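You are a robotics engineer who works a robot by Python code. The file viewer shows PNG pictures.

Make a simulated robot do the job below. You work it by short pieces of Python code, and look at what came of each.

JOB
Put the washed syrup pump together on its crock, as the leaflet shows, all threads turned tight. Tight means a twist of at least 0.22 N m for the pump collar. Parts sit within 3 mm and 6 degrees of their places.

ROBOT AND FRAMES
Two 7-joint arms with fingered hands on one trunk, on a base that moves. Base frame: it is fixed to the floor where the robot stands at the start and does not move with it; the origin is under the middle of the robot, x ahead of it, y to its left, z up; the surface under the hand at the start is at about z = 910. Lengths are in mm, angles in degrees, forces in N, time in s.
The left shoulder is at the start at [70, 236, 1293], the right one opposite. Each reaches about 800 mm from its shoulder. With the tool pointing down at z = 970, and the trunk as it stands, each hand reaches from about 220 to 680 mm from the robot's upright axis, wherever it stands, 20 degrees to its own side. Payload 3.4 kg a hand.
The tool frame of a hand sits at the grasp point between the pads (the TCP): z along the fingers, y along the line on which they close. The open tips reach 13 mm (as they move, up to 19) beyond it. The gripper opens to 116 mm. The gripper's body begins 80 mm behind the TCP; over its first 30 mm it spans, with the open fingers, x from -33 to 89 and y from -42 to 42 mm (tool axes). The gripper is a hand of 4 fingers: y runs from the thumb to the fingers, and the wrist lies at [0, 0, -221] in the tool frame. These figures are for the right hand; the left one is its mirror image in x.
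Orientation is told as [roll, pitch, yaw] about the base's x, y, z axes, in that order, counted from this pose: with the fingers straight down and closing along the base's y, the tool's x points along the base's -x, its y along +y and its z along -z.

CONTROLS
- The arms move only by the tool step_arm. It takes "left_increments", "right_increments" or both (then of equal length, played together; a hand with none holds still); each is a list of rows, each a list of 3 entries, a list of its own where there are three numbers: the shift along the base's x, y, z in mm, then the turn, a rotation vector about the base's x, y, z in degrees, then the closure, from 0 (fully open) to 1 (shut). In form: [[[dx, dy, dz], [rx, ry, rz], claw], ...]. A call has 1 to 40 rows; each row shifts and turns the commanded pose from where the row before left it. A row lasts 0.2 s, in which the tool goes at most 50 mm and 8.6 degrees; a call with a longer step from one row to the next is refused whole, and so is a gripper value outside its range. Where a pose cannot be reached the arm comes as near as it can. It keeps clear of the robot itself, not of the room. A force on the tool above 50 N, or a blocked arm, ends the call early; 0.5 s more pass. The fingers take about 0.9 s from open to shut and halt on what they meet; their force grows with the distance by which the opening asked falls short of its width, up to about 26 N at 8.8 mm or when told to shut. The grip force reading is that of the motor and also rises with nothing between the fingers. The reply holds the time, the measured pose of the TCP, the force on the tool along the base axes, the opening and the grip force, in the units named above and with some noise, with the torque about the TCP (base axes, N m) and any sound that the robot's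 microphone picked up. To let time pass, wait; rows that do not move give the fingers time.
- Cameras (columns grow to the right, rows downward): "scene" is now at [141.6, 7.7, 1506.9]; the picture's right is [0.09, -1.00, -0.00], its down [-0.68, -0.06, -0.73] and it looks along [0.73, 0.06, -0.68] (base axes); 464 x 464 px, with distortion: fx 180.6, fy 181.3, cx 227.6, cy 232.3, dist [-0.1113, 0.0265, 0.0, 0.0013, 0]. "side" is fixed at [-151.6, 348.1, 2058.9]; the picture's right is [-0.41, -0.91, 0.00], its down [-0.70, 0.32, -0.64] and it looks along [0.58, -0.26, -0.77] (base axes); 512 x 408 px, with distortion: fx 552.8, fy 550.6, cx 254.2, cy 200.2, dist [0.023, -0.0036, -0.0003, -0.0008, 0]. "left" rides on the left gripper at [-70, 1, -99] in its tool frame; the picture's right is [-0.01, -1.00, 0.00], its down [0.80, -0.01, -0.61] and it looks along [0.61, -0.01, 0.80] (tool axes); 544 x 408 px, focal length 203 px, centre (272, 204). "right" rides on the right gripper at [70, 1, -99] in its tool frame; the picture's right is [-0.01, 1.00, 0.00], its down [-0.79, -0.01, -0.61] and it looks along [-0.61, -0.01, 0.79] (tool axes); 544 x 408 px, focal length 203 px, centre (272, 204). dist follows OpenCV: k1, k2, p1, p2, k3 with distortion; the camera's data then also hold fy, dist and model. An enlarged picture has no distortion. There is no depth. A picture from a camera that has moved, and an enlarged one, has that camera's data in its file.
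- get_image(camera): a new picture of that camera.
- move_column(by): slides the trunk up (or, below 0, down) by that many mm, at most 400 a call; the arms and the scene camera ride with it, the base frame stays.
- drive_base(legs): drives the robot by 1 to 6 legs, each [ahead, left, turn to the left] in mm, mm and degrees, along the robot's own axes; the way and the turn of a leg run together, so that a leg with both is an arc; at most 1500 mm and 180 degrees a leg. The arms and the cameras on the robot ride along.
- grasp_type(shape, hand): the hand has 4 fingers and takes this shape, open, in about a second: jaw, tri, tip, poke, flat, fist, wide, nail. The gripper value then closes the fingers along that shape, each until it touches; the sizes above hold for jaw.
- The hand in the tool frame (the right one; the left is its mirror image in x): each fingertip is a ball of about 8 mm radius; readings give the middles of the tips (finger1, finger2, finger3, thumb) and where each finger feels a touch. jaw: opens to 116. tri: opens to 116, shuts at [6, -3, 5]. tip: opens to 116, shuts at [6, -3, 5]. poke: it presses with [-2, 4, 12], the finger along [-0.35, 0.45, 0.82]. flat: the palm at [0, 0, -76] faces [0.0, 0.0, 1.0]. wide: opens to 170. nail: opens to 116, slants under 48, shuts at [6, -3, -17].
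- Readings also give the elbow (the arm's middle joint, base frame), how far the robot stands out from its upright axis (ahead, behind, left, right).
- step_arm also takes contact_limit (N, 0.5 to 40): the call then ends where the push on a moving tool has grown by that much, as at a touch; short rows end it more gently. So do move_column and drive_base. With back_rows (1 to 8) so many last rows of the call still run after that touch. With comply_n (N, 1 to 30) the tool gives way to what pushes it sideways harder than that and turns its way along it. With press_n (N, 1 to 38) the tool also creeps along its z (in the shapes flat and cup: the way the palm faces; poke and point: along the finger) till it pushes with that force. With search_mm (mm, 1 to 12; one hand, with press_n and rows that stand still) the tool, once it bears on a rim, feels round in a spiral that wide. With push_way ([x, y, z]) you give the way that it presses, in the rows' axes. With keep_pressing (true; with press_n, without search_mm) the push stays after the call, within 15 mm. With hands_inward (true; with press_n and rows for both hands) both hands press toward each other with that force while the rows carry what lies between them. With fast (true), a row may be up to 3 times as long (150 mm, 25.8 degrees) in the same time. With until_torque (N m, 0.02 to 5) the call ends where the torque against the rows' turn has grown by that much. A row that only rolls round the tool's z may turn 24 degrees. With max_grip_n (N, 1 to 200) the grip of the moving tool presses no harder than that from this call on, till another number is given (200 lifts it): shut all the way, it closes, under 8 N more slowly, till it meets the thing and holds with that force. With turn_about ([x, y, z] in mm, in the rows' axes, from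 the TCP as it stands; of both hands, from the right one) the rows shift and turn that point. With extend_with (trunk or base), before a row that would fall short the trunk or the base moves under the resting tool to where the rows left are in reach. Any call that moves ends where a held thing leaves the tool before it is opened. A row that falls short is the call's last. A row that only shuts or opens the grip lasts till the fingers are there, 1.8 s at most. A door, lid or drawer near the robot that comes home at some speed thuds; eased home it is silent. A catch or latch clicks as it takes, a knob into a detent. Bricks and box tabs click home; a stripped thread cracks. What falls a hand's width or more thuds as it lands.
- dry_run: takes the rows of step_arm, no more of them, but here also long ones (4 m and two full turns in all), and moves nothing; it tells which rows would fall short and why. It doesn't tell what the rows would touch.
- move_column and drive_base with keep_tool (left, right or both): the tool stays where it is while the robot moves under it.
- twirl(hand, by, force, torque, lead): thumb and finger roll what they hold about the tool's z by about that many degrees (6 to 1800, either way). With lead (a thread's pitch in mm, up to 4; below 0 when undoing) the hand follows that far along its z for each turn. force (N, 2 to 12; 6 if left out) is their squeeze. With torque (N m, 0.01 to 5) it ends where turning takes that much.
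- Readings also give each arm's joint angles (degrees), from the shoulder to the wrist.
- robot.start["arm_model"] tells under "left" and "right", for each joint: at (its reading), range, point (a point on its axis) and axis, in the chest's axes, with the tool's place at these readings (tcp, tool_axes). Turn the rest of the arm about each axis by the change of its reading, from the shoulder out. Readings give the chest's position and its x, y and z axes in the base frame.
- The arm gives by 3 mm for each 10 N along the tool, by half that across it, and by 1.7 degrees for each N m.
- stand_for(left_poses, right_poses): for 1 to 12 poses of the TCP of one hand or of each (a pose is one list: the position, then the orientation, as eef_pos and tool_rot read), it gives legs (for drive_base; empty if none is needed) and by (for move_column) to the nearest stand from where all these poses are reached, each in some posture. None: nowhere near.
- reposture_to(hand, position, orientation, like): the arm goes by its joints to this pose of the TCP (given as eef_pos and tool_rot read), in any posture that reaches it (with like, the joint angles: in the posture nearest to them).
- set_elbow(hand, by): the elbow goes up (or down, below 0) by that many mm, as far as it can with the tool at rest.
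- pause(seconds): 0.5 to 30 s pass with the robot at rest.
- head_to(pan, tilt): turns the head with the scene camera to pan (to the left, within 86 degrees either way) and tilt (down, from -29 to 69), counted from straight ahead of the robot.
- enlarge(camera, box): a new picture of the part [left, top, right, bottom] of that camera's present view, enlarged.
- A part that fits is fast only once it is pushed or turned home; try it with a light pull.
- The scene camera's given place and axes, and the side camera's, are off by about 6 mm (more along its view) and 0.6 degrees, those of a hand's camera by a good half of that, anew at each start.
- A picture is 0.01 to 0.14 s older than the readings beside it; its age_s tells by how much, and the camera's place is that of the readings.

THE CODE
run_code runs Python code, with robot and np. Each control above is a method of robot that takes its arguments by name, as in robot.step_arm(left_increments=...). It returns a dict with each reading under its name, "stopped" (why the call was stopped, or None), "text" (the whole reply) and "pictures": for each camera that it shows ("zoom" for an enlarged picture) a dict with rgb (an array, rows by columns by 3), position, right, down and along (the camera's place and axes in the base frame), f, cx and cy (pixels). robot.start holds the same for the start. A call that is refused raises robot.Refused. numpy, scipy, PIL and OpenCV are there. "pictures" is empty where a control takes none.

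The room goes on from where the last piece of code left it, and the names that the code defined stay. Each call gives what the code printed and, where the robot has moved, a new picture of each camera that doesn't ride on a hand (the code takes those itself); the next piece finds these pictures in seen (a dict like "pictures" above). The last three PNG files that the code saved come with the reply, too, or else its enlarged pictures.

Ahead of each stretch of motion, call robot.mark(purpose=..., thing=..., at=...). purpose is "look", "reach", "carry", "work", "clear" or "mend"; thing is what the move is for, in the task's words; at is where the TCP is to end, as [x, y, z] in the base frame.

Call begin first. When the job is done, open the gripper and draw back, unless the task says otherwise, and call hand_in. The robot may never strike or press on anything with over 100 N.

Request:
begin()

```text
The code runs in /workdir/runs/start0.
time: 0.0
left_eef_pos: [496.9, 241.1, 1236.5]
left_tool_rot: [0.0, 0.1, 0.0]
left_contact_force: [-0.6, 0.3, -0.1]
left_moment: [0.0, -0.01, -0.02]
left_finger_gap: 116.0
left_grasp_force: 0.0
left_shape: jaw
left_fingertips: [[-19.0, 66.4, 5.4], [18.9, 65.1, 5.0], [19.3, -65.9, 5.2], [-19.3, -66.1, 5.2]]
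left_joint angles: [96.5, 45.6, -69.4, 88.3, 94.2, -115.3, 134.5]
left_elbow: [278.6, 413.8, 1330.0]
right_eef_pos: [484.2, -240.5, 1208.9]
right_tool_rot: [0.1, 0.1, -0.1]
right_contact_force: [-0.3, -1.0, 1.3]
right_moment: [0.02, 0.01, 0.0]
right_finger_gap: 115.8
right_grasp_force: 0.0
right_shape: jaw
right_fingertips: [[19.4, 65.7, 4.8], [-19.2, 65.4, 5.2], [-18.8, -66.0, 4.9], [19.4, -65.8, 4.8]]
right_joint angles: [-30.7, 146.4, 32.2, 94.8, -44.0, 76.1, 120.3]
right_elbow: [209.2, -374.7, 1480.7]
trunk travel left (down, up): [-800.0, 140.0]
robot x, y, heading: [2.0, -1.8, 0.1]
stands out: [593.0, 263.0, 486.0, 451.0]
chest position: [3.2, -0.1, 1291.8]
chest axes: [[1.0, 0.0, -0.0029], [0.0, 1.0, -0.0001], [0.0029, 0.0001, 1.0]]
head pan, tilt: [5.0, 42.6]
at 0 s; pictures: scene, side
```

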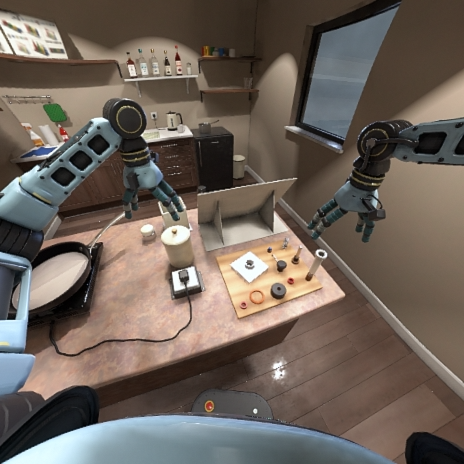

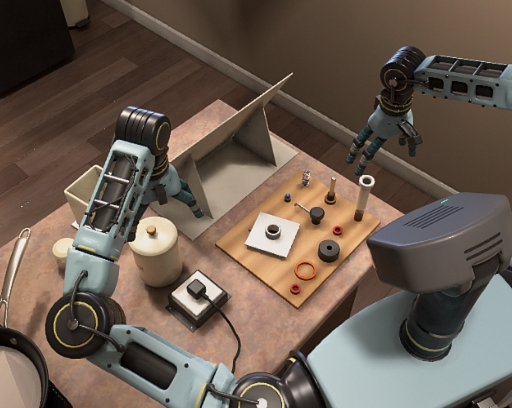

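```python
from PIL import Image
import numpy as np, cv2, json
def save(p,name,scale=1):
    im=Image.fromarray(np.asarray(p['rgb'] if isinstance(p,dict) else p).astype(np.uint8))
    if scale!=1: im=im.resize((int(im.width*scale),int(im.height*scale)),Image.LANCZOS)
    im.save(name)
print(robot.start.keys())
z1=robot.enlarge(camera='side',box=[200,150,390,320])
z2=robot.enlarge(camera='scene',box=[205,225,335,325])
z3=robot.enlarge(camera='scene',box=[130,160,310,310])
for i,z in enumerate([z1,z2,z3]):
    p=z['pictures']['zoom']; print({k:(v if k!='rgb' else v.shape) for k,v in p.items()}); save(p,f'z{i}.png')
print(robot.start['arm_model'])
```

```text
dict_keys(['stopped', 'text', 'time', 'left_eef_pos', 'left_tool_rot', 'left_contact_force', 'left_moment', 'left_finger_gap', 'left_grasp_force', 'left_shape', 'left_fingertips', 'left_joint angles', 'left_elbow', 'right_eef_pos', 'right_tool_rot', 'right_contact_force', 'right_moment', 'right_finger_gap', 'right_grasp_force', 'right_shape', 'right_fingertips', 'right_joint angles', 'right_elbow', 'trunk travel left (down, up)', 'robot x, y, heading', 'stands out', 'chest position', 'chest axes', 'head pan, tilt', 'pictures', 'arm_model'])
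{'position': array([-151.6,  348.1, 2058.9]), 'right': array([-0.4128, -0.9108,  0.    ]), 'down': array([-0.7033,  0.3188, -0.6354]), 'along': array([ 0.5787, -0.2623, -0.7722]), 'f': 1328.0, 'cx': 158.0, 'cy': 120.9, 'age_s': 0.101, 'rgb': (410, 512, 3)}
{'position': array([ 141.6,    7.7, 1506.9]), 'right': array([ 8.650e-02, -9.962e-01, -1.000e-04]), 'down': array([-0.6765, -0.0587, -0.7341]), 'along': array([ 0.7313,  0.0636, -0.6791]), 'f': 608.1, 'cx': 78.6, 'cy': 78.6, 'age_s': 0.015, 'rgb': (464, 464, 3)}
{'position': array([ 141.6,    7.7, 1506.9]), 'right': array([ 8.650e-02, -9.962e-01, -1.000e-04]), 'down': array([-0.6765, -0.0587, -0.7341]), 'along': array([ 0.7313,  0.0636, -0.6791]), 'f': 443.1, 'cx': 253.2, 'cy': 224.7, 'age_s': 0.015, 'rgb': (464, 464, 3)}
{'left': {'at': [96.54, 45.65, -69.42, 88.33, 94.2, -115.25, 134.47], 'range': [[-66.0, 170.0], [-23.0, 147.0], [-147.0, 147.0], [2.0, 144.0], [-164.0, 164.0], [-115.0, 115.0], [-172.0, 172.0]], 'point': [[66.2, 169.1, 0.3], [66.2, 236.0, 0.3], [123.2, 294.6, 7.0], [274.0, 412.8, 34.9], [355.9, 372.3, 78.6], [488.8, 241.6, 167.3], [489.0, 241.6, 112.3]], 'axis': [[0.0, -1.0, -0.0001], [-0.1168, -0.0001, 0.9932], [-0.6943, -0.715, -0.0817], [0.359, -0.2457, -0.9004], [-0.6438, 0.6333, -0.4295], [-0.7003, -0.7139, -0.0031], [-0.0044, 0.0, 1.0]], 'slides': [False, False, False, False, False, False, False], 'tcp': [489.7, 241.6, -54.2], 'tool_axes': [[-1.0, -0.0004, -0.0044], [-0.0004, 1.0, 0.0], [0.0044, 0.0, -1.0]]}, 'right': {'at': [-30.74, 146.42, 32.17, 94.81, -44.0, 76.07, 120.29], 'range': [[-66.0, 170.0], [-23.0, 147.0], [-147.0, 147.0], [2.0, 144.0], [-164.0, 164.0], [-115.0, 115.0], [-172.0, 172.0]], 'point': [[66.2, -169.3, 0.3], [66.2, -236.2, 0.3], [101.0, -281.6, 59.1], [207.3, -374.8, 191.3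], [303.1, -342.1, 188.4], [476.5, -241.3, 139.6], [476.7, -241.2, 84.6]], 'axis': [[0.0, -1.0, -0.0001], [-0.861, -0.0001, 0.5087], [0.4238, -0.5531, 0.7172], [-0.2202, 0.7052, 0.674], [0.84, 0.4884, -0.2365], [-0.5029, 0.8643, -0.0013], [0.0045, 0.0011, -1.0]], 'slides': [False, False, False, False, False, False, False], 'tcp': [477.5, -241.1, -81.8], 'tool_axes': [[-1.0, 0.0016, -0.0045], [0.0016, 1.0, 0.0011], [0.0045, 0.0011, -1.0]]}}
at 0 s; pictures: z0.png, z1.png, z2.png
```

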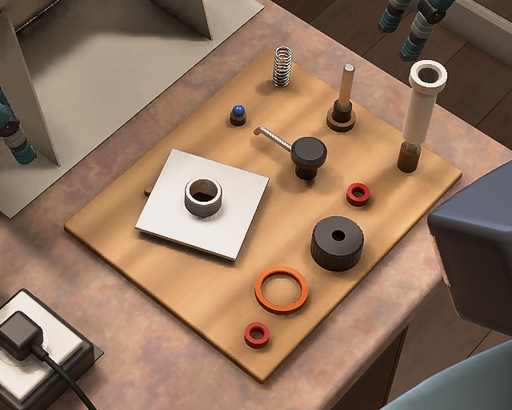

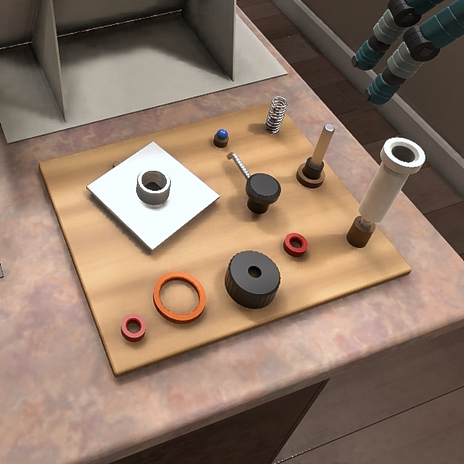

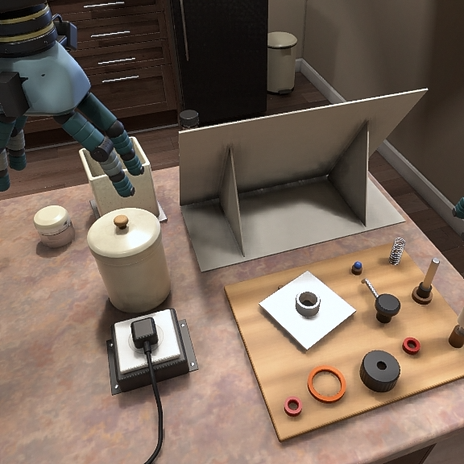

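```python
Z={}
def zoom(cam,box,name,scale=2):
    z=robot.enlarge(camera=cam,box=box); p=z['pictures']['zoom']; Z[name]=p
    save(p,name+'.png',scale); return p
zoom('side',[280,160,380,240],'a1')
zoom('side',[235,200,345,310],'a2')
zoom('side',[40,140,220,290],'a3')
```

```text
at 0 s; pictures: a1.png, a2.png, a3.png
```

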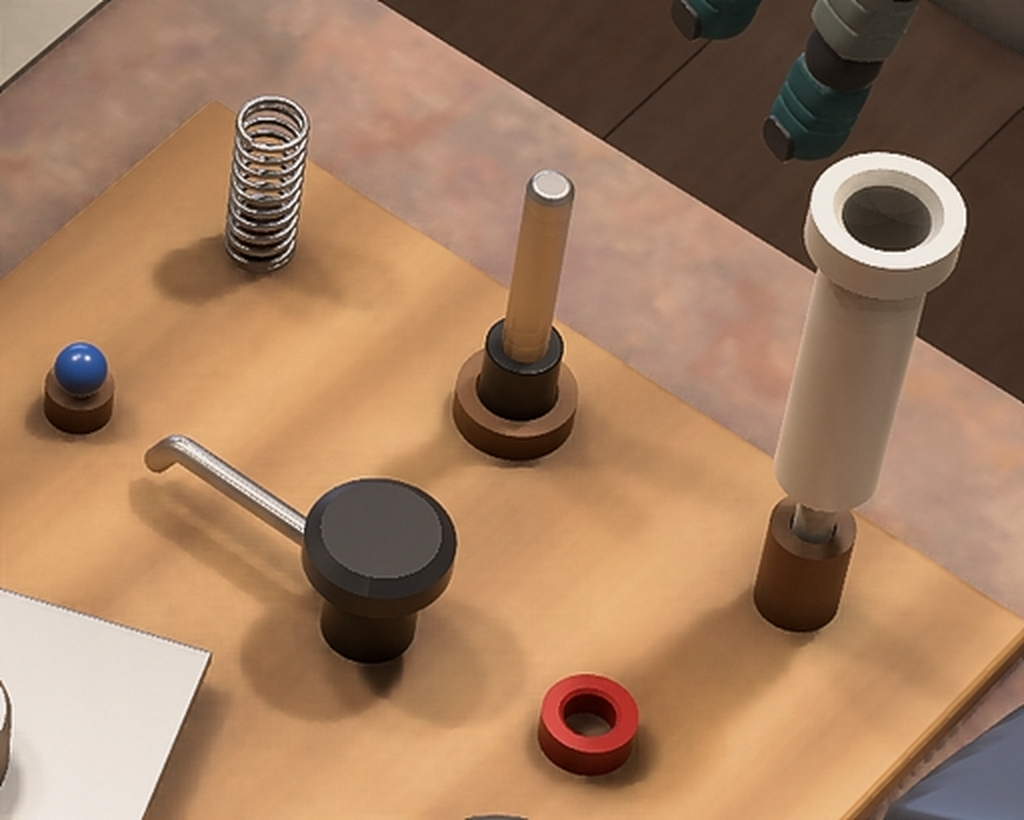

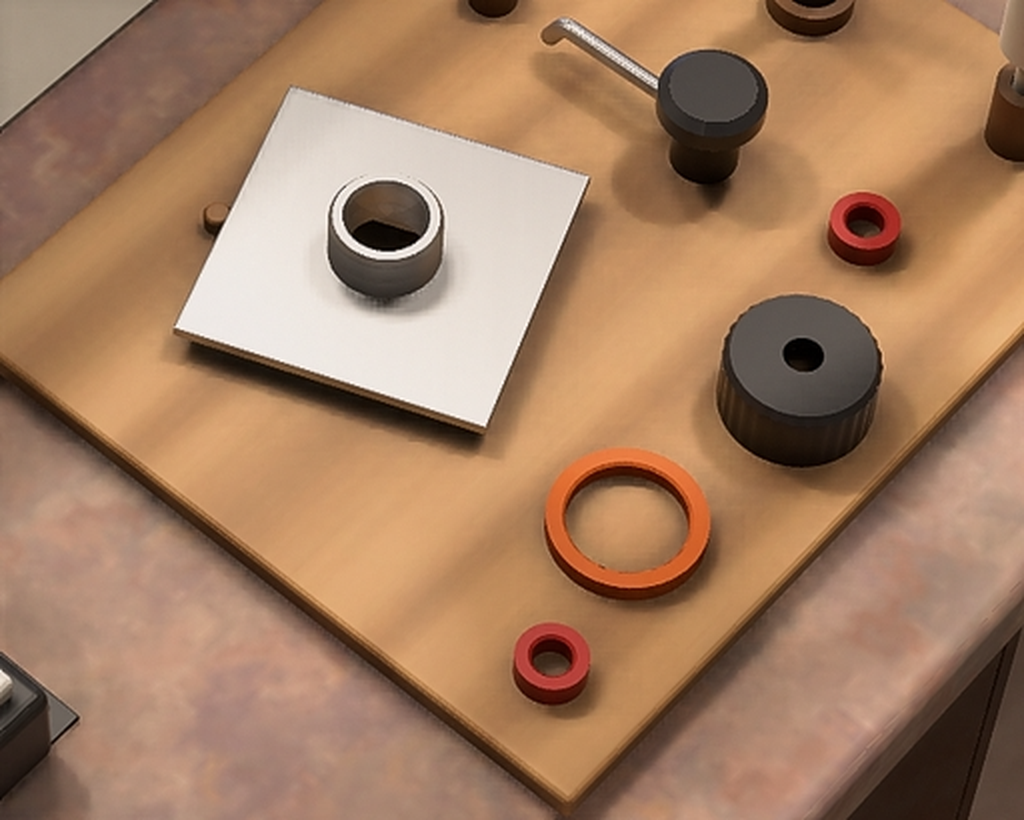

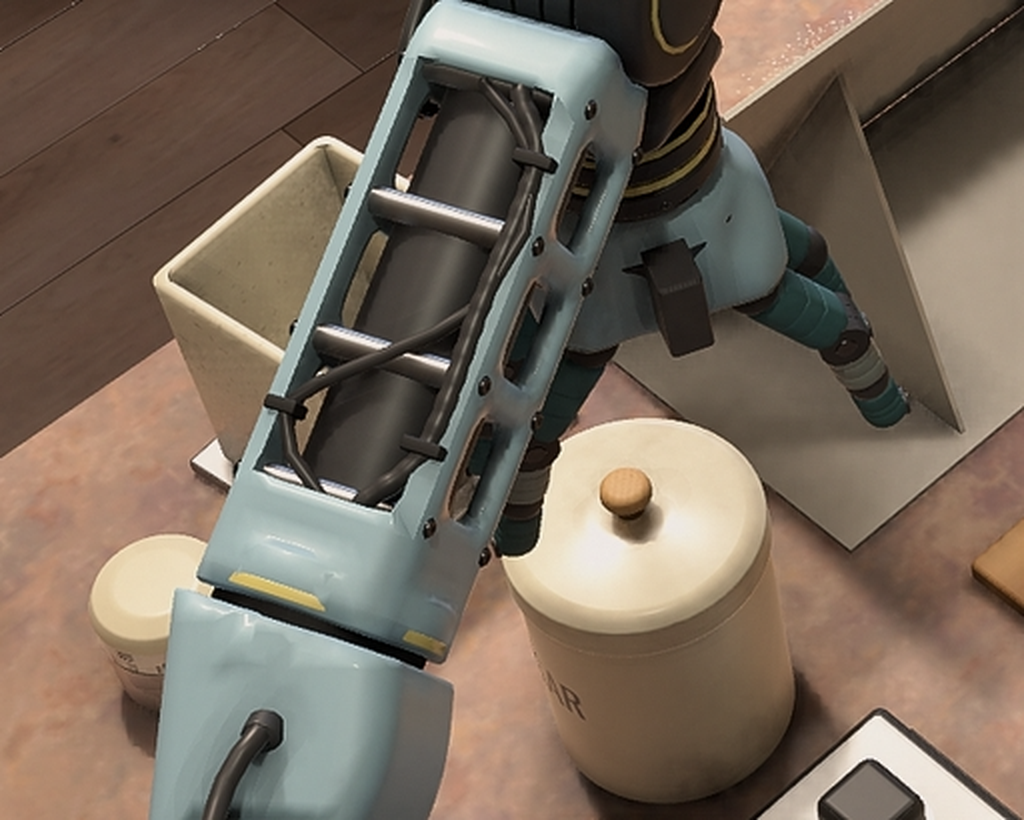

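```python
zoom('scene',[260,230,335,290],'b1')
zoom('scene',[225,245,300,315],'b2')
zoom('scene',[135,180,215,260],'b3')
```

```text
at 0 s; pictures: b1.png, b2.png, b3.png
```

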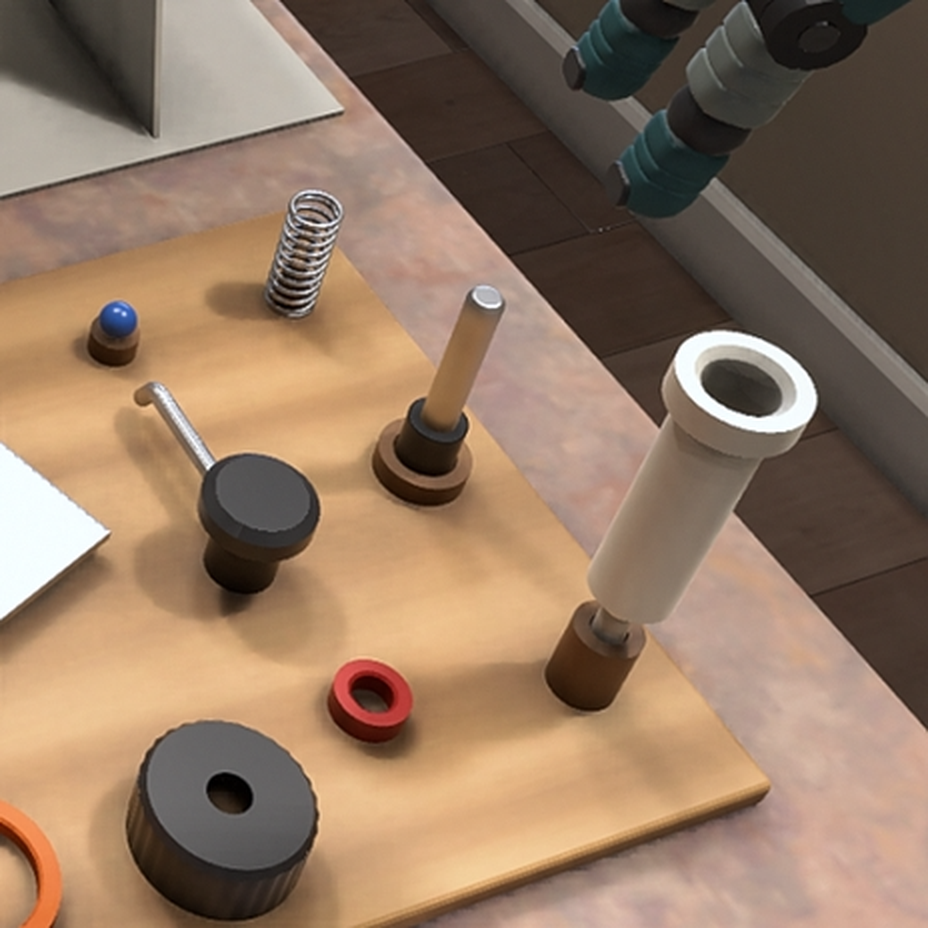

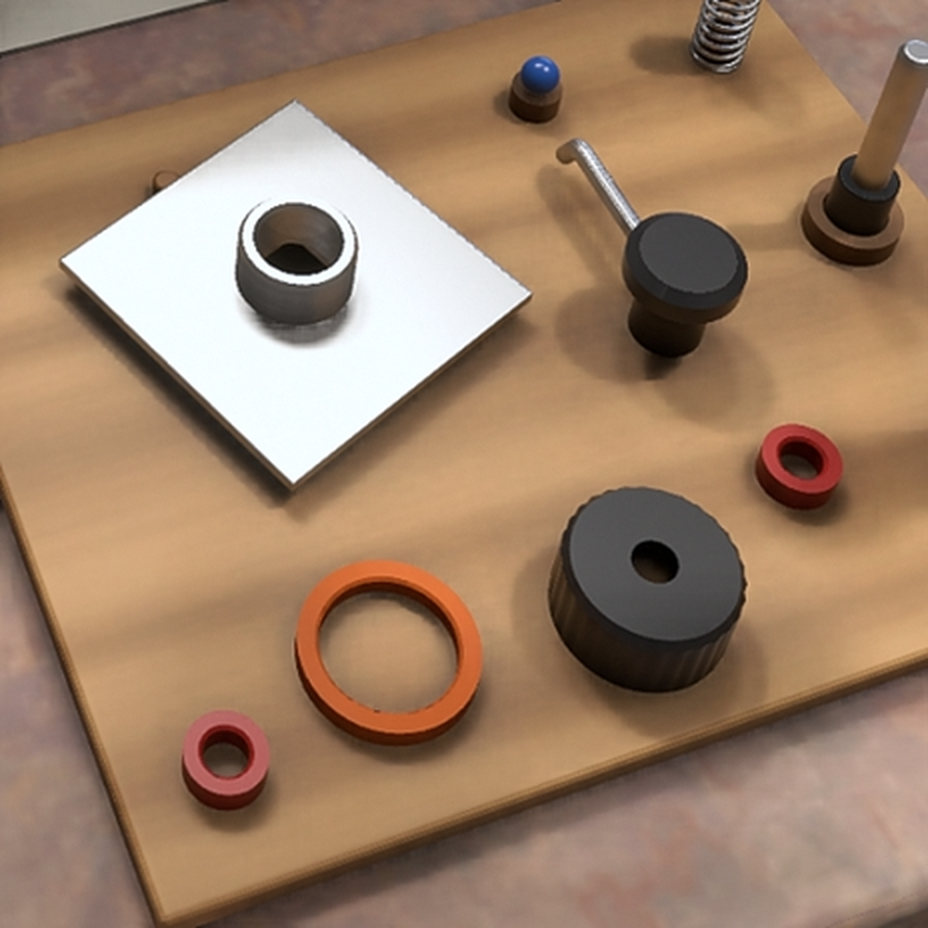

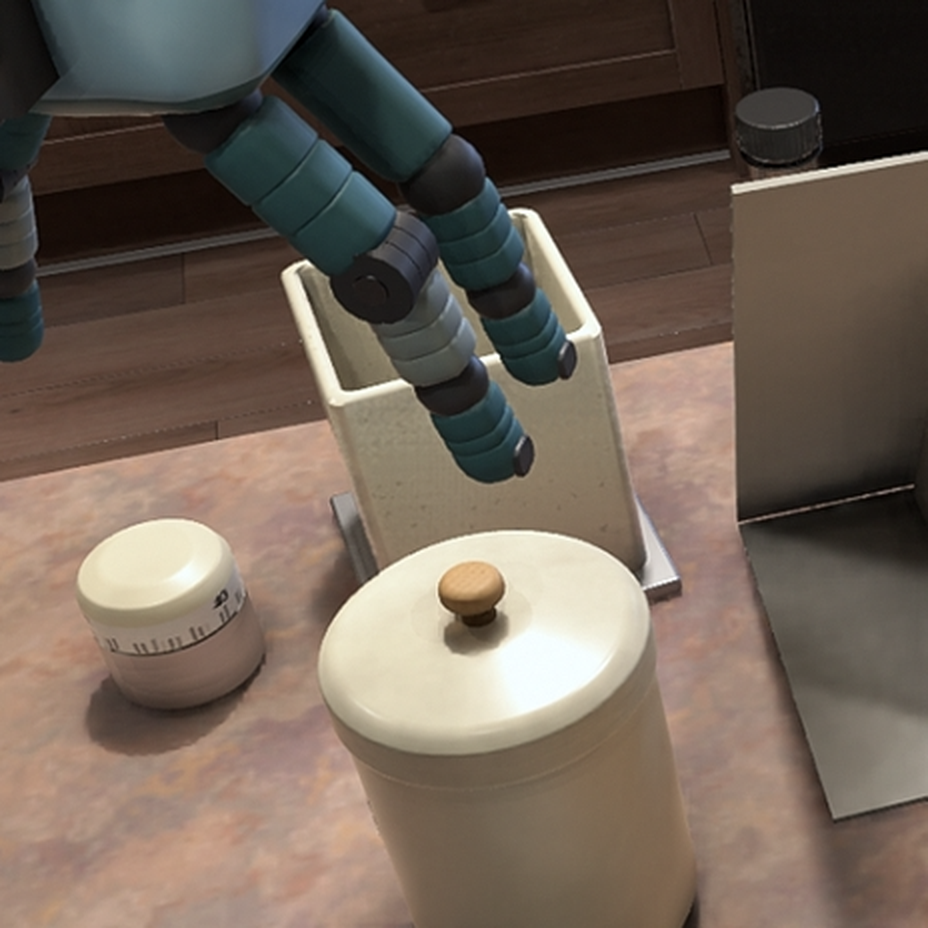

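```python
def ray(p,u,v):
    if 'dist' in p and p['dist'] is not None and np.any(np.asarray(p['dist'])!=0):
        K=np.array([[p['f'],0,p['cx']],[0,p.get('fy',p['f']),p['cy']],[0,0,1.]])
        x,y=cv2.undistortPoints(np.array([[[u,v]]],float),K,np.array(p['dist'],float))[0,0]
    else:
        x=(u-p['cx'])/p['f']; y=(v-p['cy'])/p.get('fy',p['f'])
    d=np.array(p['along'])+x*np.array(p['right'])+y*np.array(p['down'])
    return np.array(p['position'],float),d/np.linalg.norm(d)
def proj(p,X):
    X=np.asarray(X,float)-p['position']
    c=np.stack([X@p['right'],X@p['down'],X@p['along']],-1)
    x=c[...,0]/c[...,2]; y=c[...,1]/c[...,2]
    if 'dist' in p and p['dist'] is not None:
        k1,k2,p1,p2,k3=p['dist']; r2=x*x+y*y; s=1+k1*r2+k2*r2**2+k3*r2**3
        x,y=x*s+2*p1*x*y+p2*(r2+2*x*x), y*s+p1*(r2+2*y*y)+2*p2*x*y
    return np.stack([p['f']*x+p['cx'],p.get('fy',p['f'])*y+p['cy']],-1)
def onz(p,u,v,z):
    o,d=ray(p,u,v); return o+d*(z-o[2])/d[2]
def tri(*obs):
    A=np.zeros((3,3));b=np.zeros(3);R=[]
    for p,u,v in obs:
        o,d=ray(p,u,v); M=np.eye(3)-np.outer(d,d); A+=M;b+=M@o;R.append((M,o))
    X=np.linalg.solve(A,b); return X.round(1),[round(float(np.linalg.norm(M@(X-o))),1) for M,o in R]
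def o2(n,u,v,s=2): return (Z[n],(u+.5)/s-.5,(v+.5)/s-.5)
Z['z0'],Z['z1'],Z['z2']=[z['pictures']['zoom'] for z in (z1,z2,z3)]
pts={'ball':(('a1',81,368),('b1',118,319)),
'spring top':(('a1',273,122),('b1',315,208)),
'spring bot':(('a1',261,250),('b1',292,299)),
'stem top':(('a1',551,185),('b1',486,297)),
'barrel top':(('a1',886,208),('b1',745,381)),
'head top':(('a1',381,530),('b1',261,498)),
'spout tip':(('a1',157,462),('b1',143,397)),
'red1 top':(('a1',589,712),('b1',371,692)),
'red2 top':(('a2',552,656),('b2',226,752)),
'gasket':(('a2',628,517),('b2',389,645)),
'collar':(('a2',803,355),('b2',654,562)),
'neck':(('a2',386,216),('b2',298,238)),
'lidA':(('a2',291,87),('b2',296,100)),
'lidB':(('a2',590,176),('b2',532,293)),
'lidC':(('a2',484,427),('b2',293,484)),
'lidD':(('a2',174,329),('b2',60,261)),
'boardNL':(('a2',567,805),('b2',165,920)),
'boardFR':(('a1',215,101),('b1',300,208)),
'crockNL':(('a3',160,279),('b3',290,270)),
'crockFR':(('a3',325,142),('b3',525,214)),
'knob':(('a3',626,488),('b3',472,585)),
'standNL':(('a3',851,549),('b3',833,820)),
}
for k,(a,b) in pts.items(): print(k,tri(o2(*a),o2(*b)))
S=robot.start['pictures']; print(S['side'].keys())
print('stand TR',tri((S['side'],293,73),(Z['z2'],428,89)))
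for u,v in [(180,131),(428,89)]: print([onz(Z['z2'],u,v,z).round() for z in (1050,1075,1100,1125)])
for u,v in [(182,203),(203,271),(404,221),(365,170)]: print(onz(Z['z2'],u,v,912).round())
zoom('side',[140,60,320,240],'a4')
```

```text
ball (array([ 681.4, -129.2,  920. ]), [3.0, 3.0])
spring top (array([ 704.2, -195.6,  962.7]), [2.8, 2.8])
spring bot (array([ 707. , -198.2,  909.2]), [4.1, 4.1])
stem top (array([ 621.6, -227.2, 1007.3]), [2.8, 2.8])
barrel top (array([ 533.1, -258.4, 1073.9]), [2.6, 2.6])
head top (array([ 589.4, -167. ,  936.4]), [2.2, 2.2])
spout tip (array([ 652.2, -137.4,  909.8]), [3.3, 3.3])
red1 top (array([ 539.9, -203.6,  900.2]), [2.7, 2.7])
red2 top (array([430. , -23.6, 896.6]), [1.6, 1.6])
gasket (array([468.6, -72. , 893.7]), [1.8, 1.8])
collar (array([ 492.4, -150.1,  911.4]), [2.4, 2.4])
neck (array([591.2, -41. , 930. ]), [2.6, 2.6])
lidA (array([669.2, -41.8, 911. ]), [2.8, 2.8])
lidB (array([ 591.4, -121.4,  908.7]), [2.7, 2.7])
lidC (array([516.8, -42.3, 900.6]), [2.1, 2.1])
lidD (array([592.6,  38.1, 907.1]), [2.2, 2.2])
boardNL (array([388.5,  -8.6, 878.3]), [1.7, 1.7])
boardFR (array([ 757.4, -209.5,  911.3]), [2.3, 2.3])
crockNL (array([ 840.1,  405.6, 1027.4]), [1.2, 1.2])
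crockFR (array([ 891.5,  317. , 1028.4]), [1.3, 1.3])
knob (array([ 622.7,  252.5, 1052.1]), [1.4, 1.4])
standNL (array([670.2, 150.5, 887.7]), [1.5, 1.5])
dict_keys(['position', 'right', 'down', 'along', 'f', 'cx', 'cy', 'fy', 'dist', 'model', 'age_s', 'rgb'])
stand TR (array([ 860.1, -221.1, 1170.6]), [1.4, 1.4])
[array([ 892.,  218., 1050.]), array([ 851.,  206., 1075.]), array([ 810.,  195., 1100.]), array([ 769.,  183., 1125.])]
[array([1120., -305., 1050.]), array([1066., -288., 1075.]), array([1013., -271., 1100.]), array([ 959., -254., 1125.])]
[836. 217. 912.]
[654. 142. 912.]
[ 819. -235.  912.]
[ 987. -175.  912.]
at 0 s; pictures: a4.png
```

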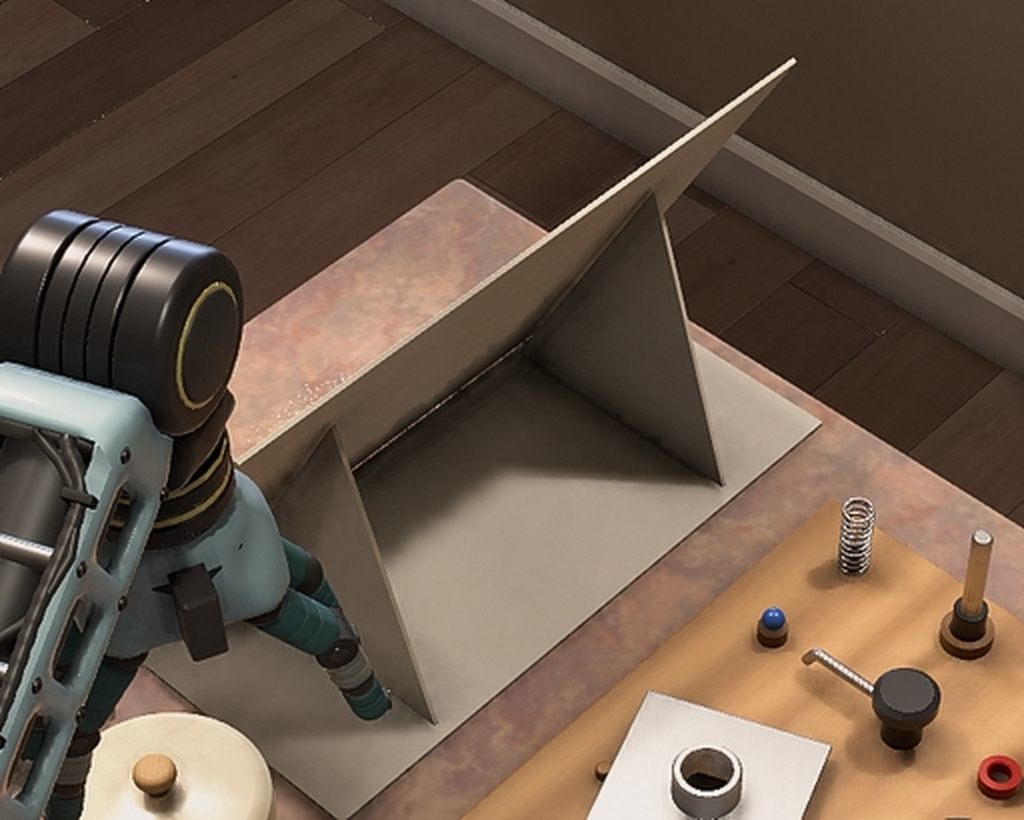

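```python
def topview(p,z,x0,x1,y0,y1,res=2.0):
    xs=np.arange(x1,x0,-res); ys=np.arange(y1,y0,-res)
    X,Y=np.meshgrid(xs,ys,indexing='ij'); P=np.stack([X,Y,np.full_like(X,z)],-1)
    uv=proj(p,P).astype(np.float32)
    return cv2.remap(np.asarray(p['rgb']).astype(np.uint8),uv[...,0],uv[...,1],cv2.INTER_CUBIC)
def grid(im,x0,x1,y0,y1,res,step=100):
    im=im.copy()
    for x in range(int(np.ceil(x0/step)*step),int(x1)+1,step):
        r=int((x1-x)/res); cv2.line(im,(0,r),(im.shape[1],r),(0,255,255),1); cv2.putText(im,str(x),(2,r-2),0,.4,(255,255,0),1)
    for y in range(int(np.ceil(y0/step)*step),int(y1)+1,step):
        c=int((y1-y)/res); cv2.line(im,(c,0),(c,im.shape[0]),(0,255,255),1); cv2.putText(im,str(y),(c+2,12),0,.4,(255,255,0),1)
    return im
a=(-100,1300,-600,1300)
save(grid(topview(S['scene'],910,*a),*a,2.0),'t1.png')
save(grid(topview(S['side'],910,*a),*a,2.0),'t2.png')
save(S['scene'],'t3.png',2.4)
```

```text
at 0 s; pictures: t1.png, t2.png, t3.png
```

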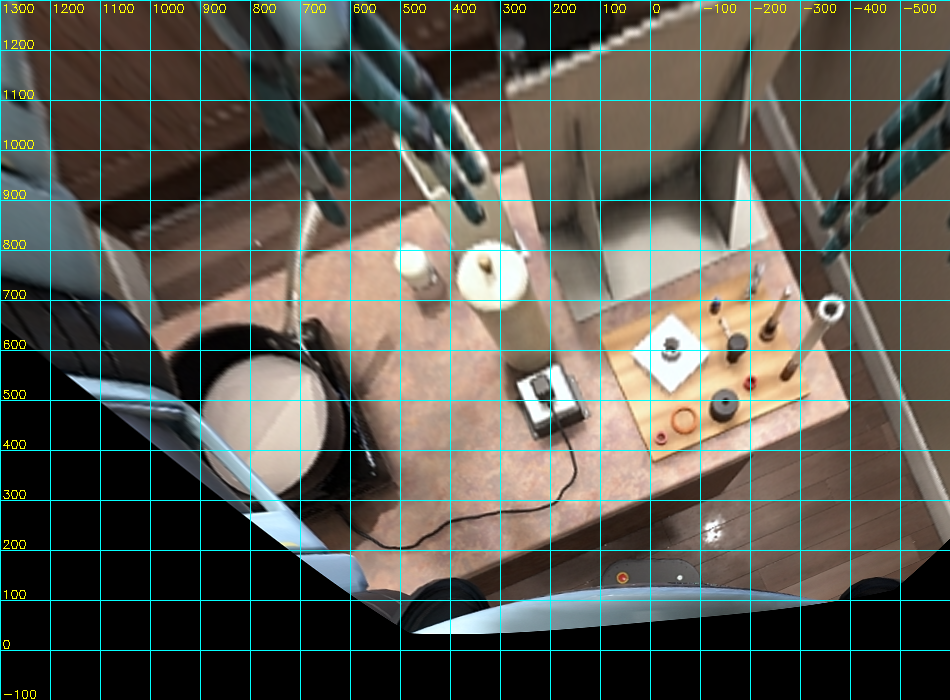

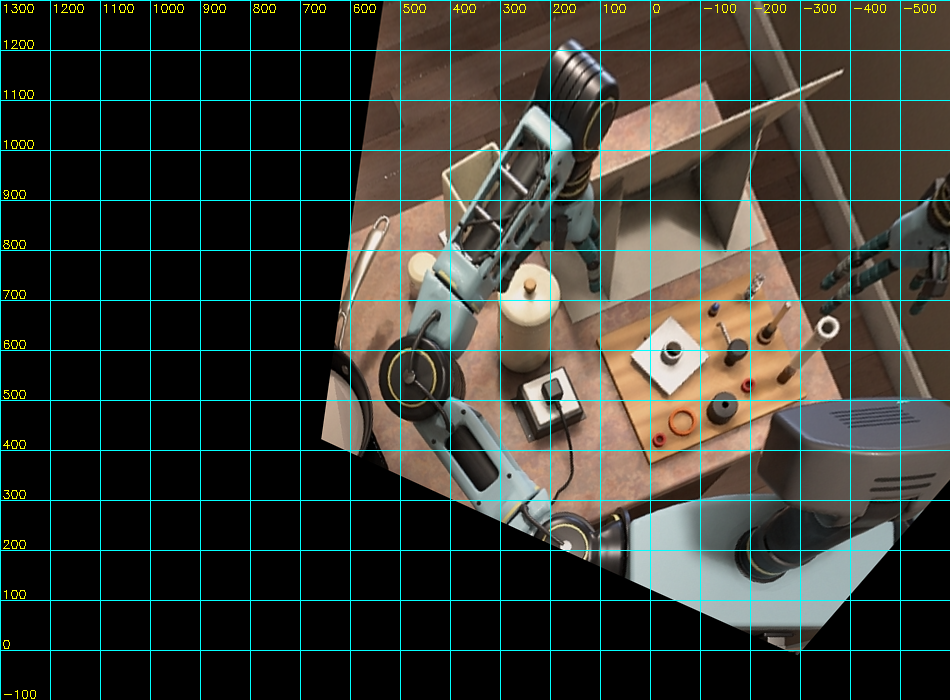

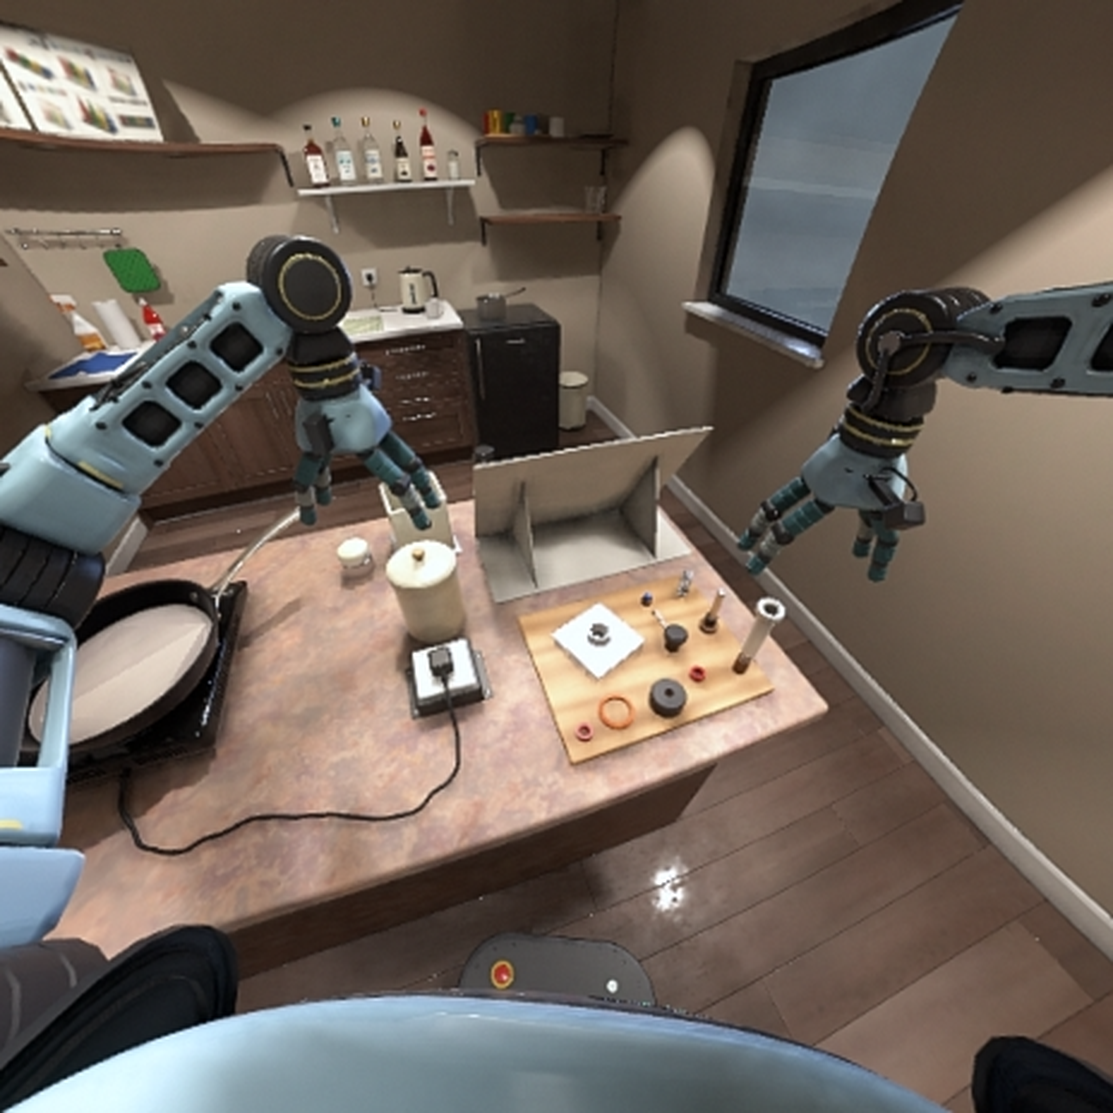

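```python
sc=S['scene']
def s24(u,v): return (u+.5)/2.4-.5,(v+.5)/2.4-.5
print('front edge',[onz(sc,*s24(*q),910).round() for q in [(828,707),(600,797),(400,868),(240,925)]])
print('far edge',[onz(sc,*s24(*q),910).round() for q in [(110,574),(260,547),(370,520),(470,500)]])
print('far corner side',onz(*o2('a4',460,180),910).round())
print('cabinet floor',[onz(sc,*s24(*q),0).round() for q in [(678,821),(560,868),(400,925),(245,978)]])
print('wall skirting',[onz(sc,*s24(*q),0).round() for q in [(590,408),(680,497),(850,680),(1000,855),(1110,985)]])
print('back units',[onz(sc,*s24(*q),0).round() for q in [(150,522),(300,492),(470,458),(560,445)]])
print('base front',[[onz(sc,*s24(*q),z).round() for q in [(462,975),(490,940),(550,934),(620,945),(652,985)]] for z in (200,300,400)])
print('plate',[onz(*o2('b3',*q),912).round() for q in [(680,592),(333,503)]], onz(*o2('a3',192,465),915).round())
for z in (1020,1040,1060):
    print(z,[onz(*o2('b3',*q),z).round() for q in [(282,270),(335,403),(600,335),(530,210)]],[onz(*o2('a3',*q),z).round() for q in [(155,280),(325,137)]])
zoom('scene',[180,370,290,440],'c1'); zoom('scene',[230,280,360,380],'c2')
for z in (1100,1250):
    print(robot.stand_for(left_poses=[[810,330,z,0,0,0]])['text'])
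```

```text
front edge [array([ 486., -397.,  910.]), array([336., -44., 910.]), array([230., 192., 910.]), array([151., 356., 910.])]
far edge [array([ 653., 1002.,  910.]), array([766., 696., 910.]), array([877., 479., 910.]), array([972., 264., 910.])]
far corner side [1133. -110.  910.]
cabinet floor [array([ 575., -373.,   -0.]), array([416.,  -6.,   0.]), array([226., 430.,   0.]), array([ 64., 809.,   0.])]
wall skirting [array([3629.,  -50.,    0.]), array([2382., -615.,    0.]), array([ 1140., -1155.,     0.]), array([  520., -1389.,     0.]), array([  274., -1440.,     0.])]
back units [array([1880., 2646.,   -0.]), array([2250., 1787.,    0.]), array([2730.,  767.,    0.]), array([2963.,  159.,    0.])]
base front [[array([139., 204., 200.]), array([211., 151., 200.]), array([236.,  10., 200.]), array([ 228., -157.,  200.]), array([ 159., -228.,  200.])], [array([139., 189., 300.]), array([205., 140., 300.]), array([229.,  10., 300.]), array([ 221., -144.,  300.]), array([ 158., -210.,  300.])], [array([139., 174., 400.]), array([200., 129., 400.]), array([222.,  10., 400.]), array([ 214., -132.,  400.]), array([ 156., -192.,  400.])]]
plate [array([777., 235., 912.]), array([823., 409., 912.])] [824. 424. 915.]
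1020 [array([ 853.,  415., 1020.]), array([ 761.,  358., 1020.]), array([ 816.,  264., 1020.]), array([ 910.,  321., 1020.])] [array([ 846.,  409., 1020.]), array([ 902.,  317., 1020.])]
1040 [array([ 823.,  399., 1040.]), array([ 735.,  344., 1040.]), array([ 789.,  253., 1040.]), array([ 879.,  308., 1040.])] [array([ 827.,  408., 1040.]), array([ 881.,  317., 1040.])]
1060 [array([ 794.,  382., 1060.]), array([ 710.,  329., 1060.]), array([ 761.,  243., 1060.]), array([ 847.,  295., 1060.])] [array([ 808.,  406., 1060.]), array([ 861.,  318., 1060.])]
legs: [[1200.0, 450.0, 0.0], [0.0, 0.0, 60.0]]
by: 0.0
legs: [[1200.0, 450.0, 0.0], [0.0, 0.0, 60.0]]
by: 0.0
at 0 s; pictures: scene, side, c1.png, c2.png
```

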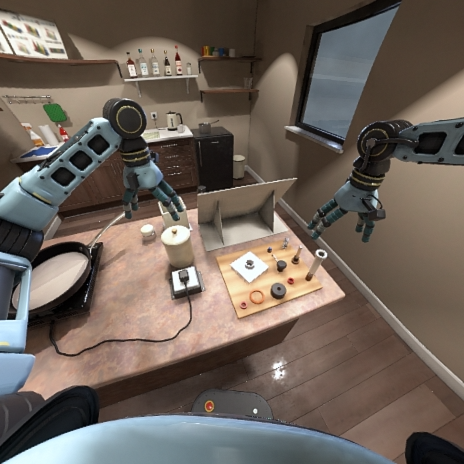

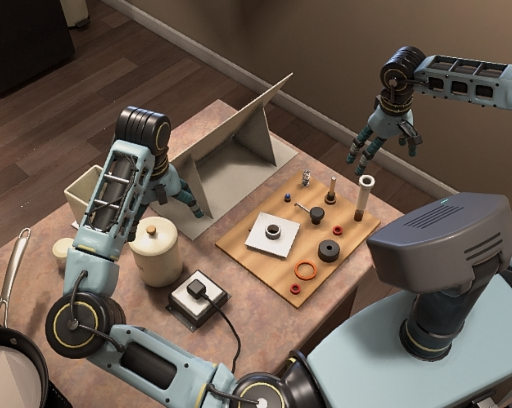

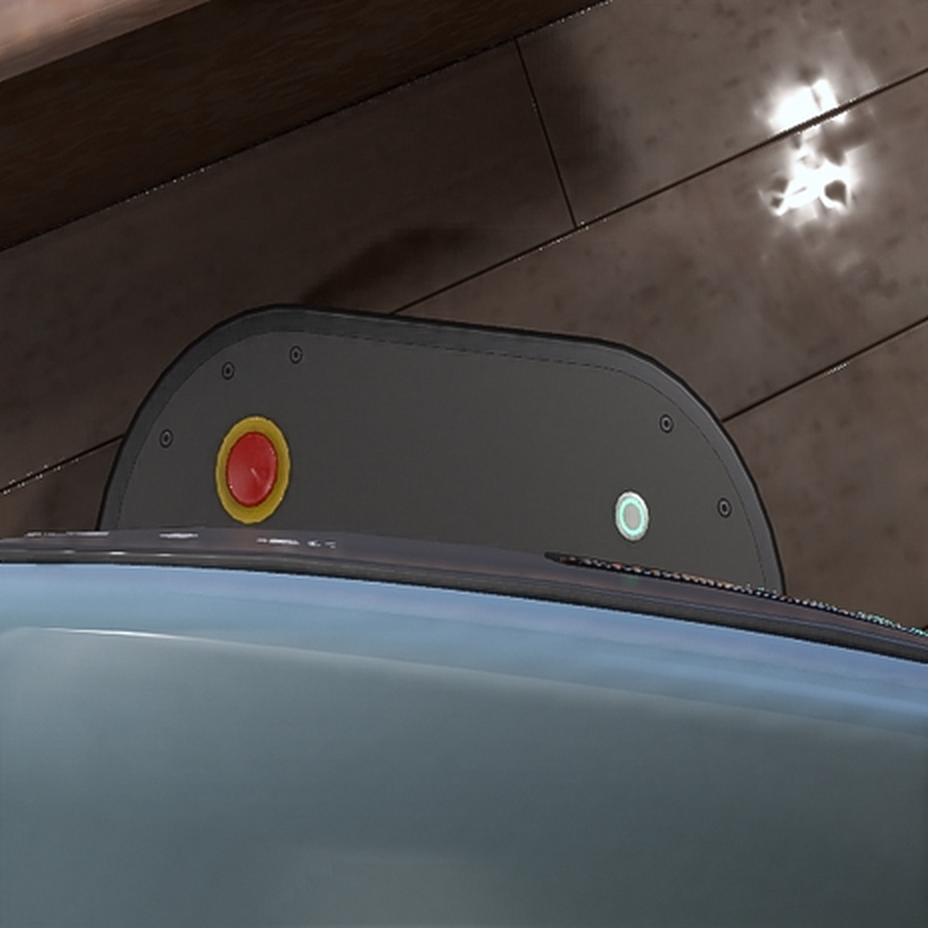

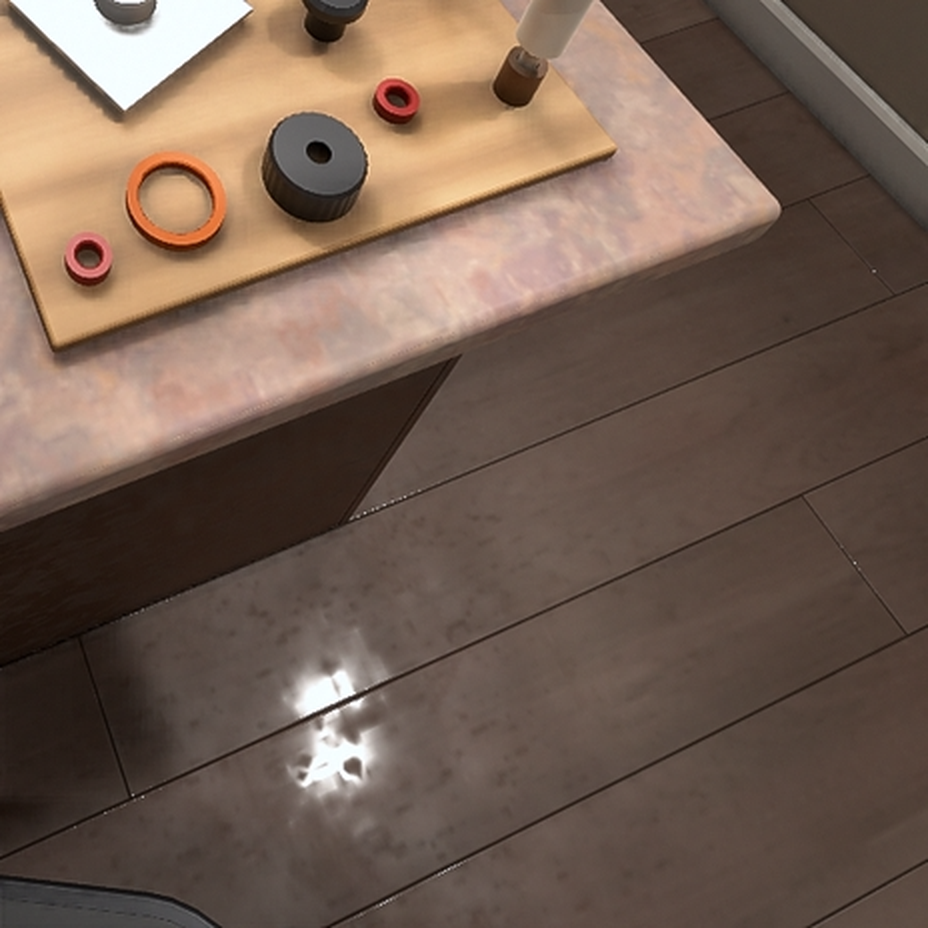

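```python
L0=robot.get_image(camera='left')['pictures']['left']; R0=robot.get_image(camera='right')['pictures']['right']
save(L0,'L0.png',2); save(R0,'R0.png',2)
print({k:v for k,v in L0.items() if k!='rgb'}); print({k:v for k,v in R0.items() if k!='rgb'})
th=np.radians(23.3); N=np.array([np.cos(th),np.sin(th),0]); T=np.array([-np.sin(th),np.cos(th),0])
def nt(n,t,z=0): return N*n+T*t+np.array([0,0,z])
def tont(X): X=np.asarray(X,float); return np.array([X[...,0]*N[0]+X[...,1]*N[1],X[...,0]*T[0]+X[...,1]*T[1]]+([X[...,2]] if X.shape[-1]>2 else [])).T
for n in (700,740,780,820,850):
    P=nt(n,-14,1120); r=robot.stand_for(left_poses=[[*P,0,0,0]]); print(n,r['text'].replace('\n',' '))
```

```text
{'position': array([ 568.3,  242.5, 1335.2]), 'right': array([ 8.7e-03, -1.0e+00, -5.0e-04]), 'down': array([-0.7935, -0.0072,  0.6085]), 'along': array([-0.6085, -0.0048, -0.7936]), 'f': 203.4, 'cx': 272.0, 'cy': 204.0, 'age_s': 0.025}
{'position': array([ 413.4, -241.2, 1308.4]), 'right': array([9.500e-03, 9.999e-01, 3.000e-04]), 'down': array([ 0.7955, -0.0076,  0.6058]), 'along': array([ 0.6058, -0.0056, -0.7956]), 'f': 203.4, 'cx': 272.0, 'cy': 204.0, 'age_s': 0.037}
700 legs: [[75.0, 0.0, 0.0], [0.0, 0.0, -15.0]] by: 0.0
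740 legs: [[75.0, 0.0, 0.0], [0.0, 0.0, -30.0]] by: 0.0
780 legs: [[75.0, 0.0, 0.0], [0.0, 0.0, -30.0]] by: 0.0
820 legs: [[75.0, 0.0, 0.0], [0.0, 0.0, -30.0]] by: 0.0
850 legs: [[75.0, 0.0, 0.0], [0.0, 0.0, -60.0]] by: 0.0
at 0 s; pictures: scene, side, L0.png, R0.png
```

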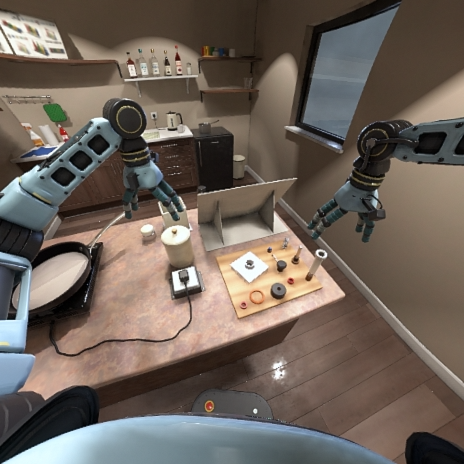

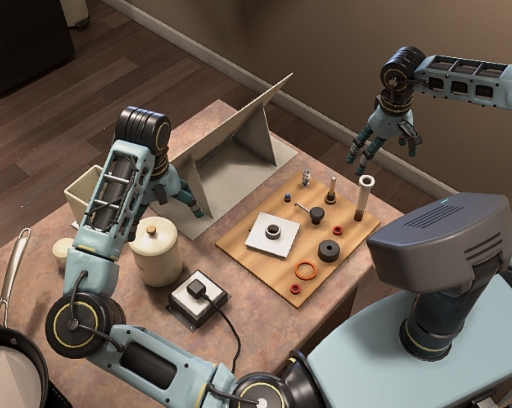

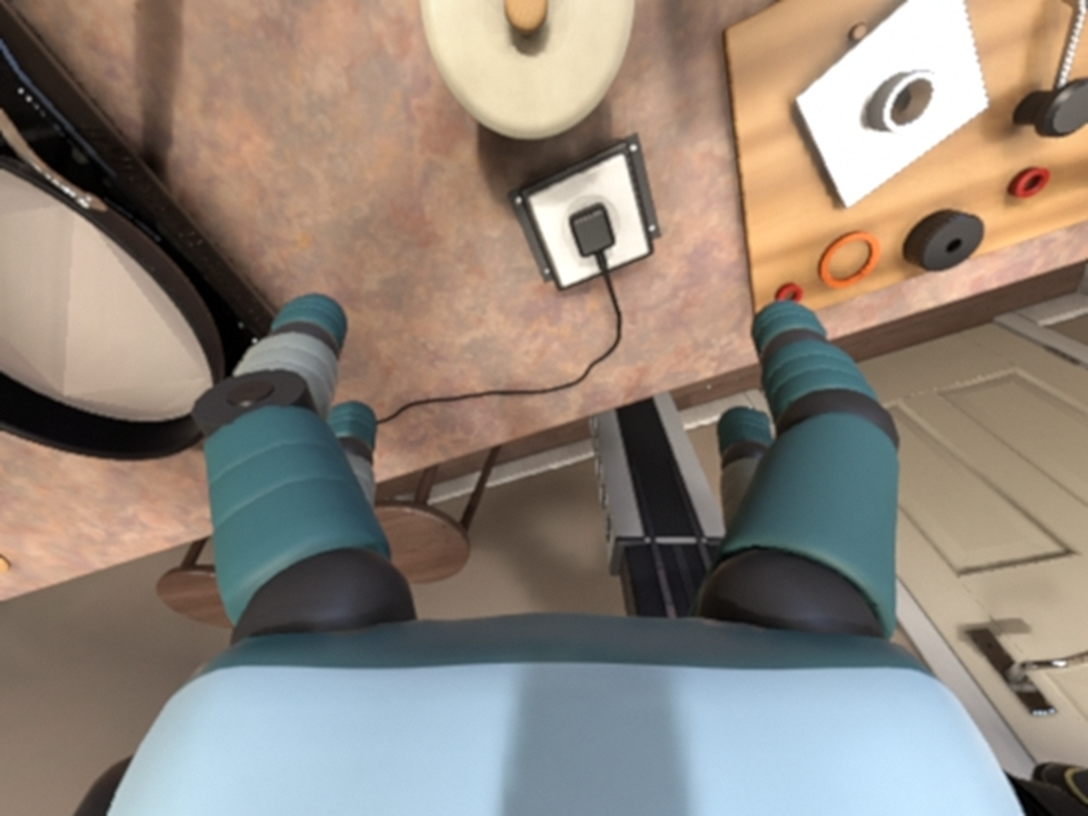

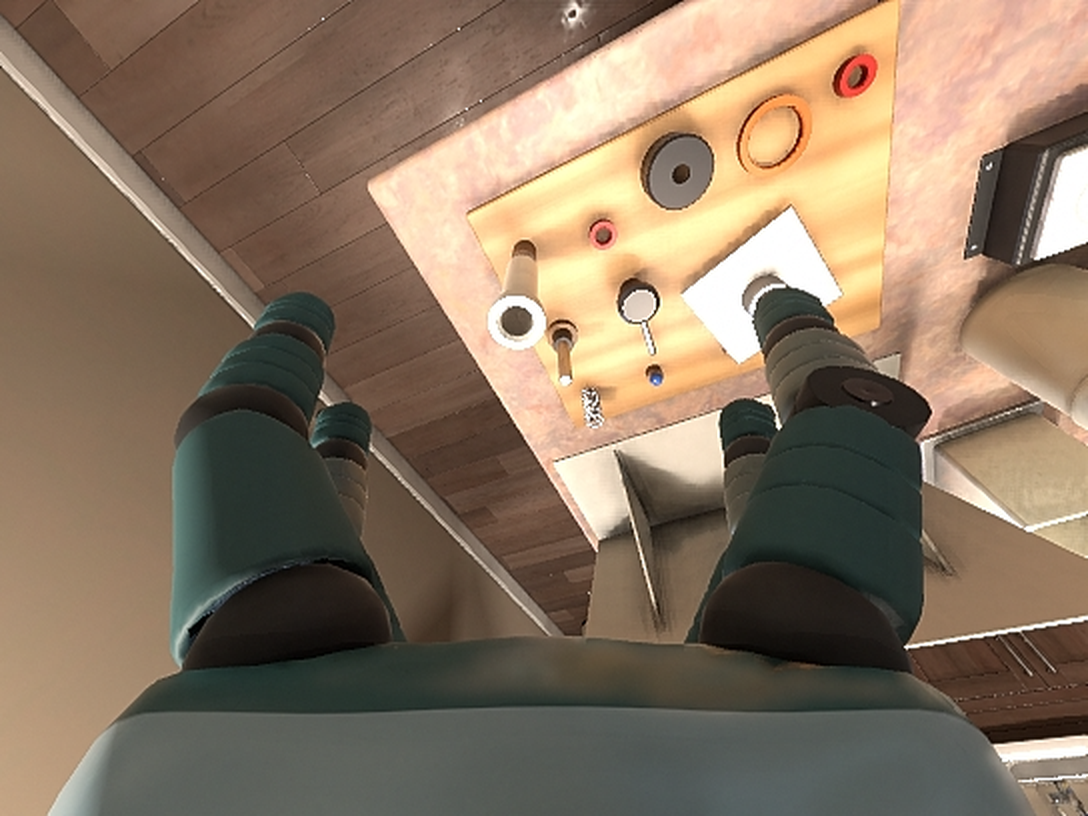

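```python
zoom('right',[230,100,350,220],'r1'); zoom('right',[310,10,450,115],'r2'); zoom('left',[385,0,544,160],'l1')
```

```text
at 0 s; pictures: r1.png, r2.png, l1.png
```

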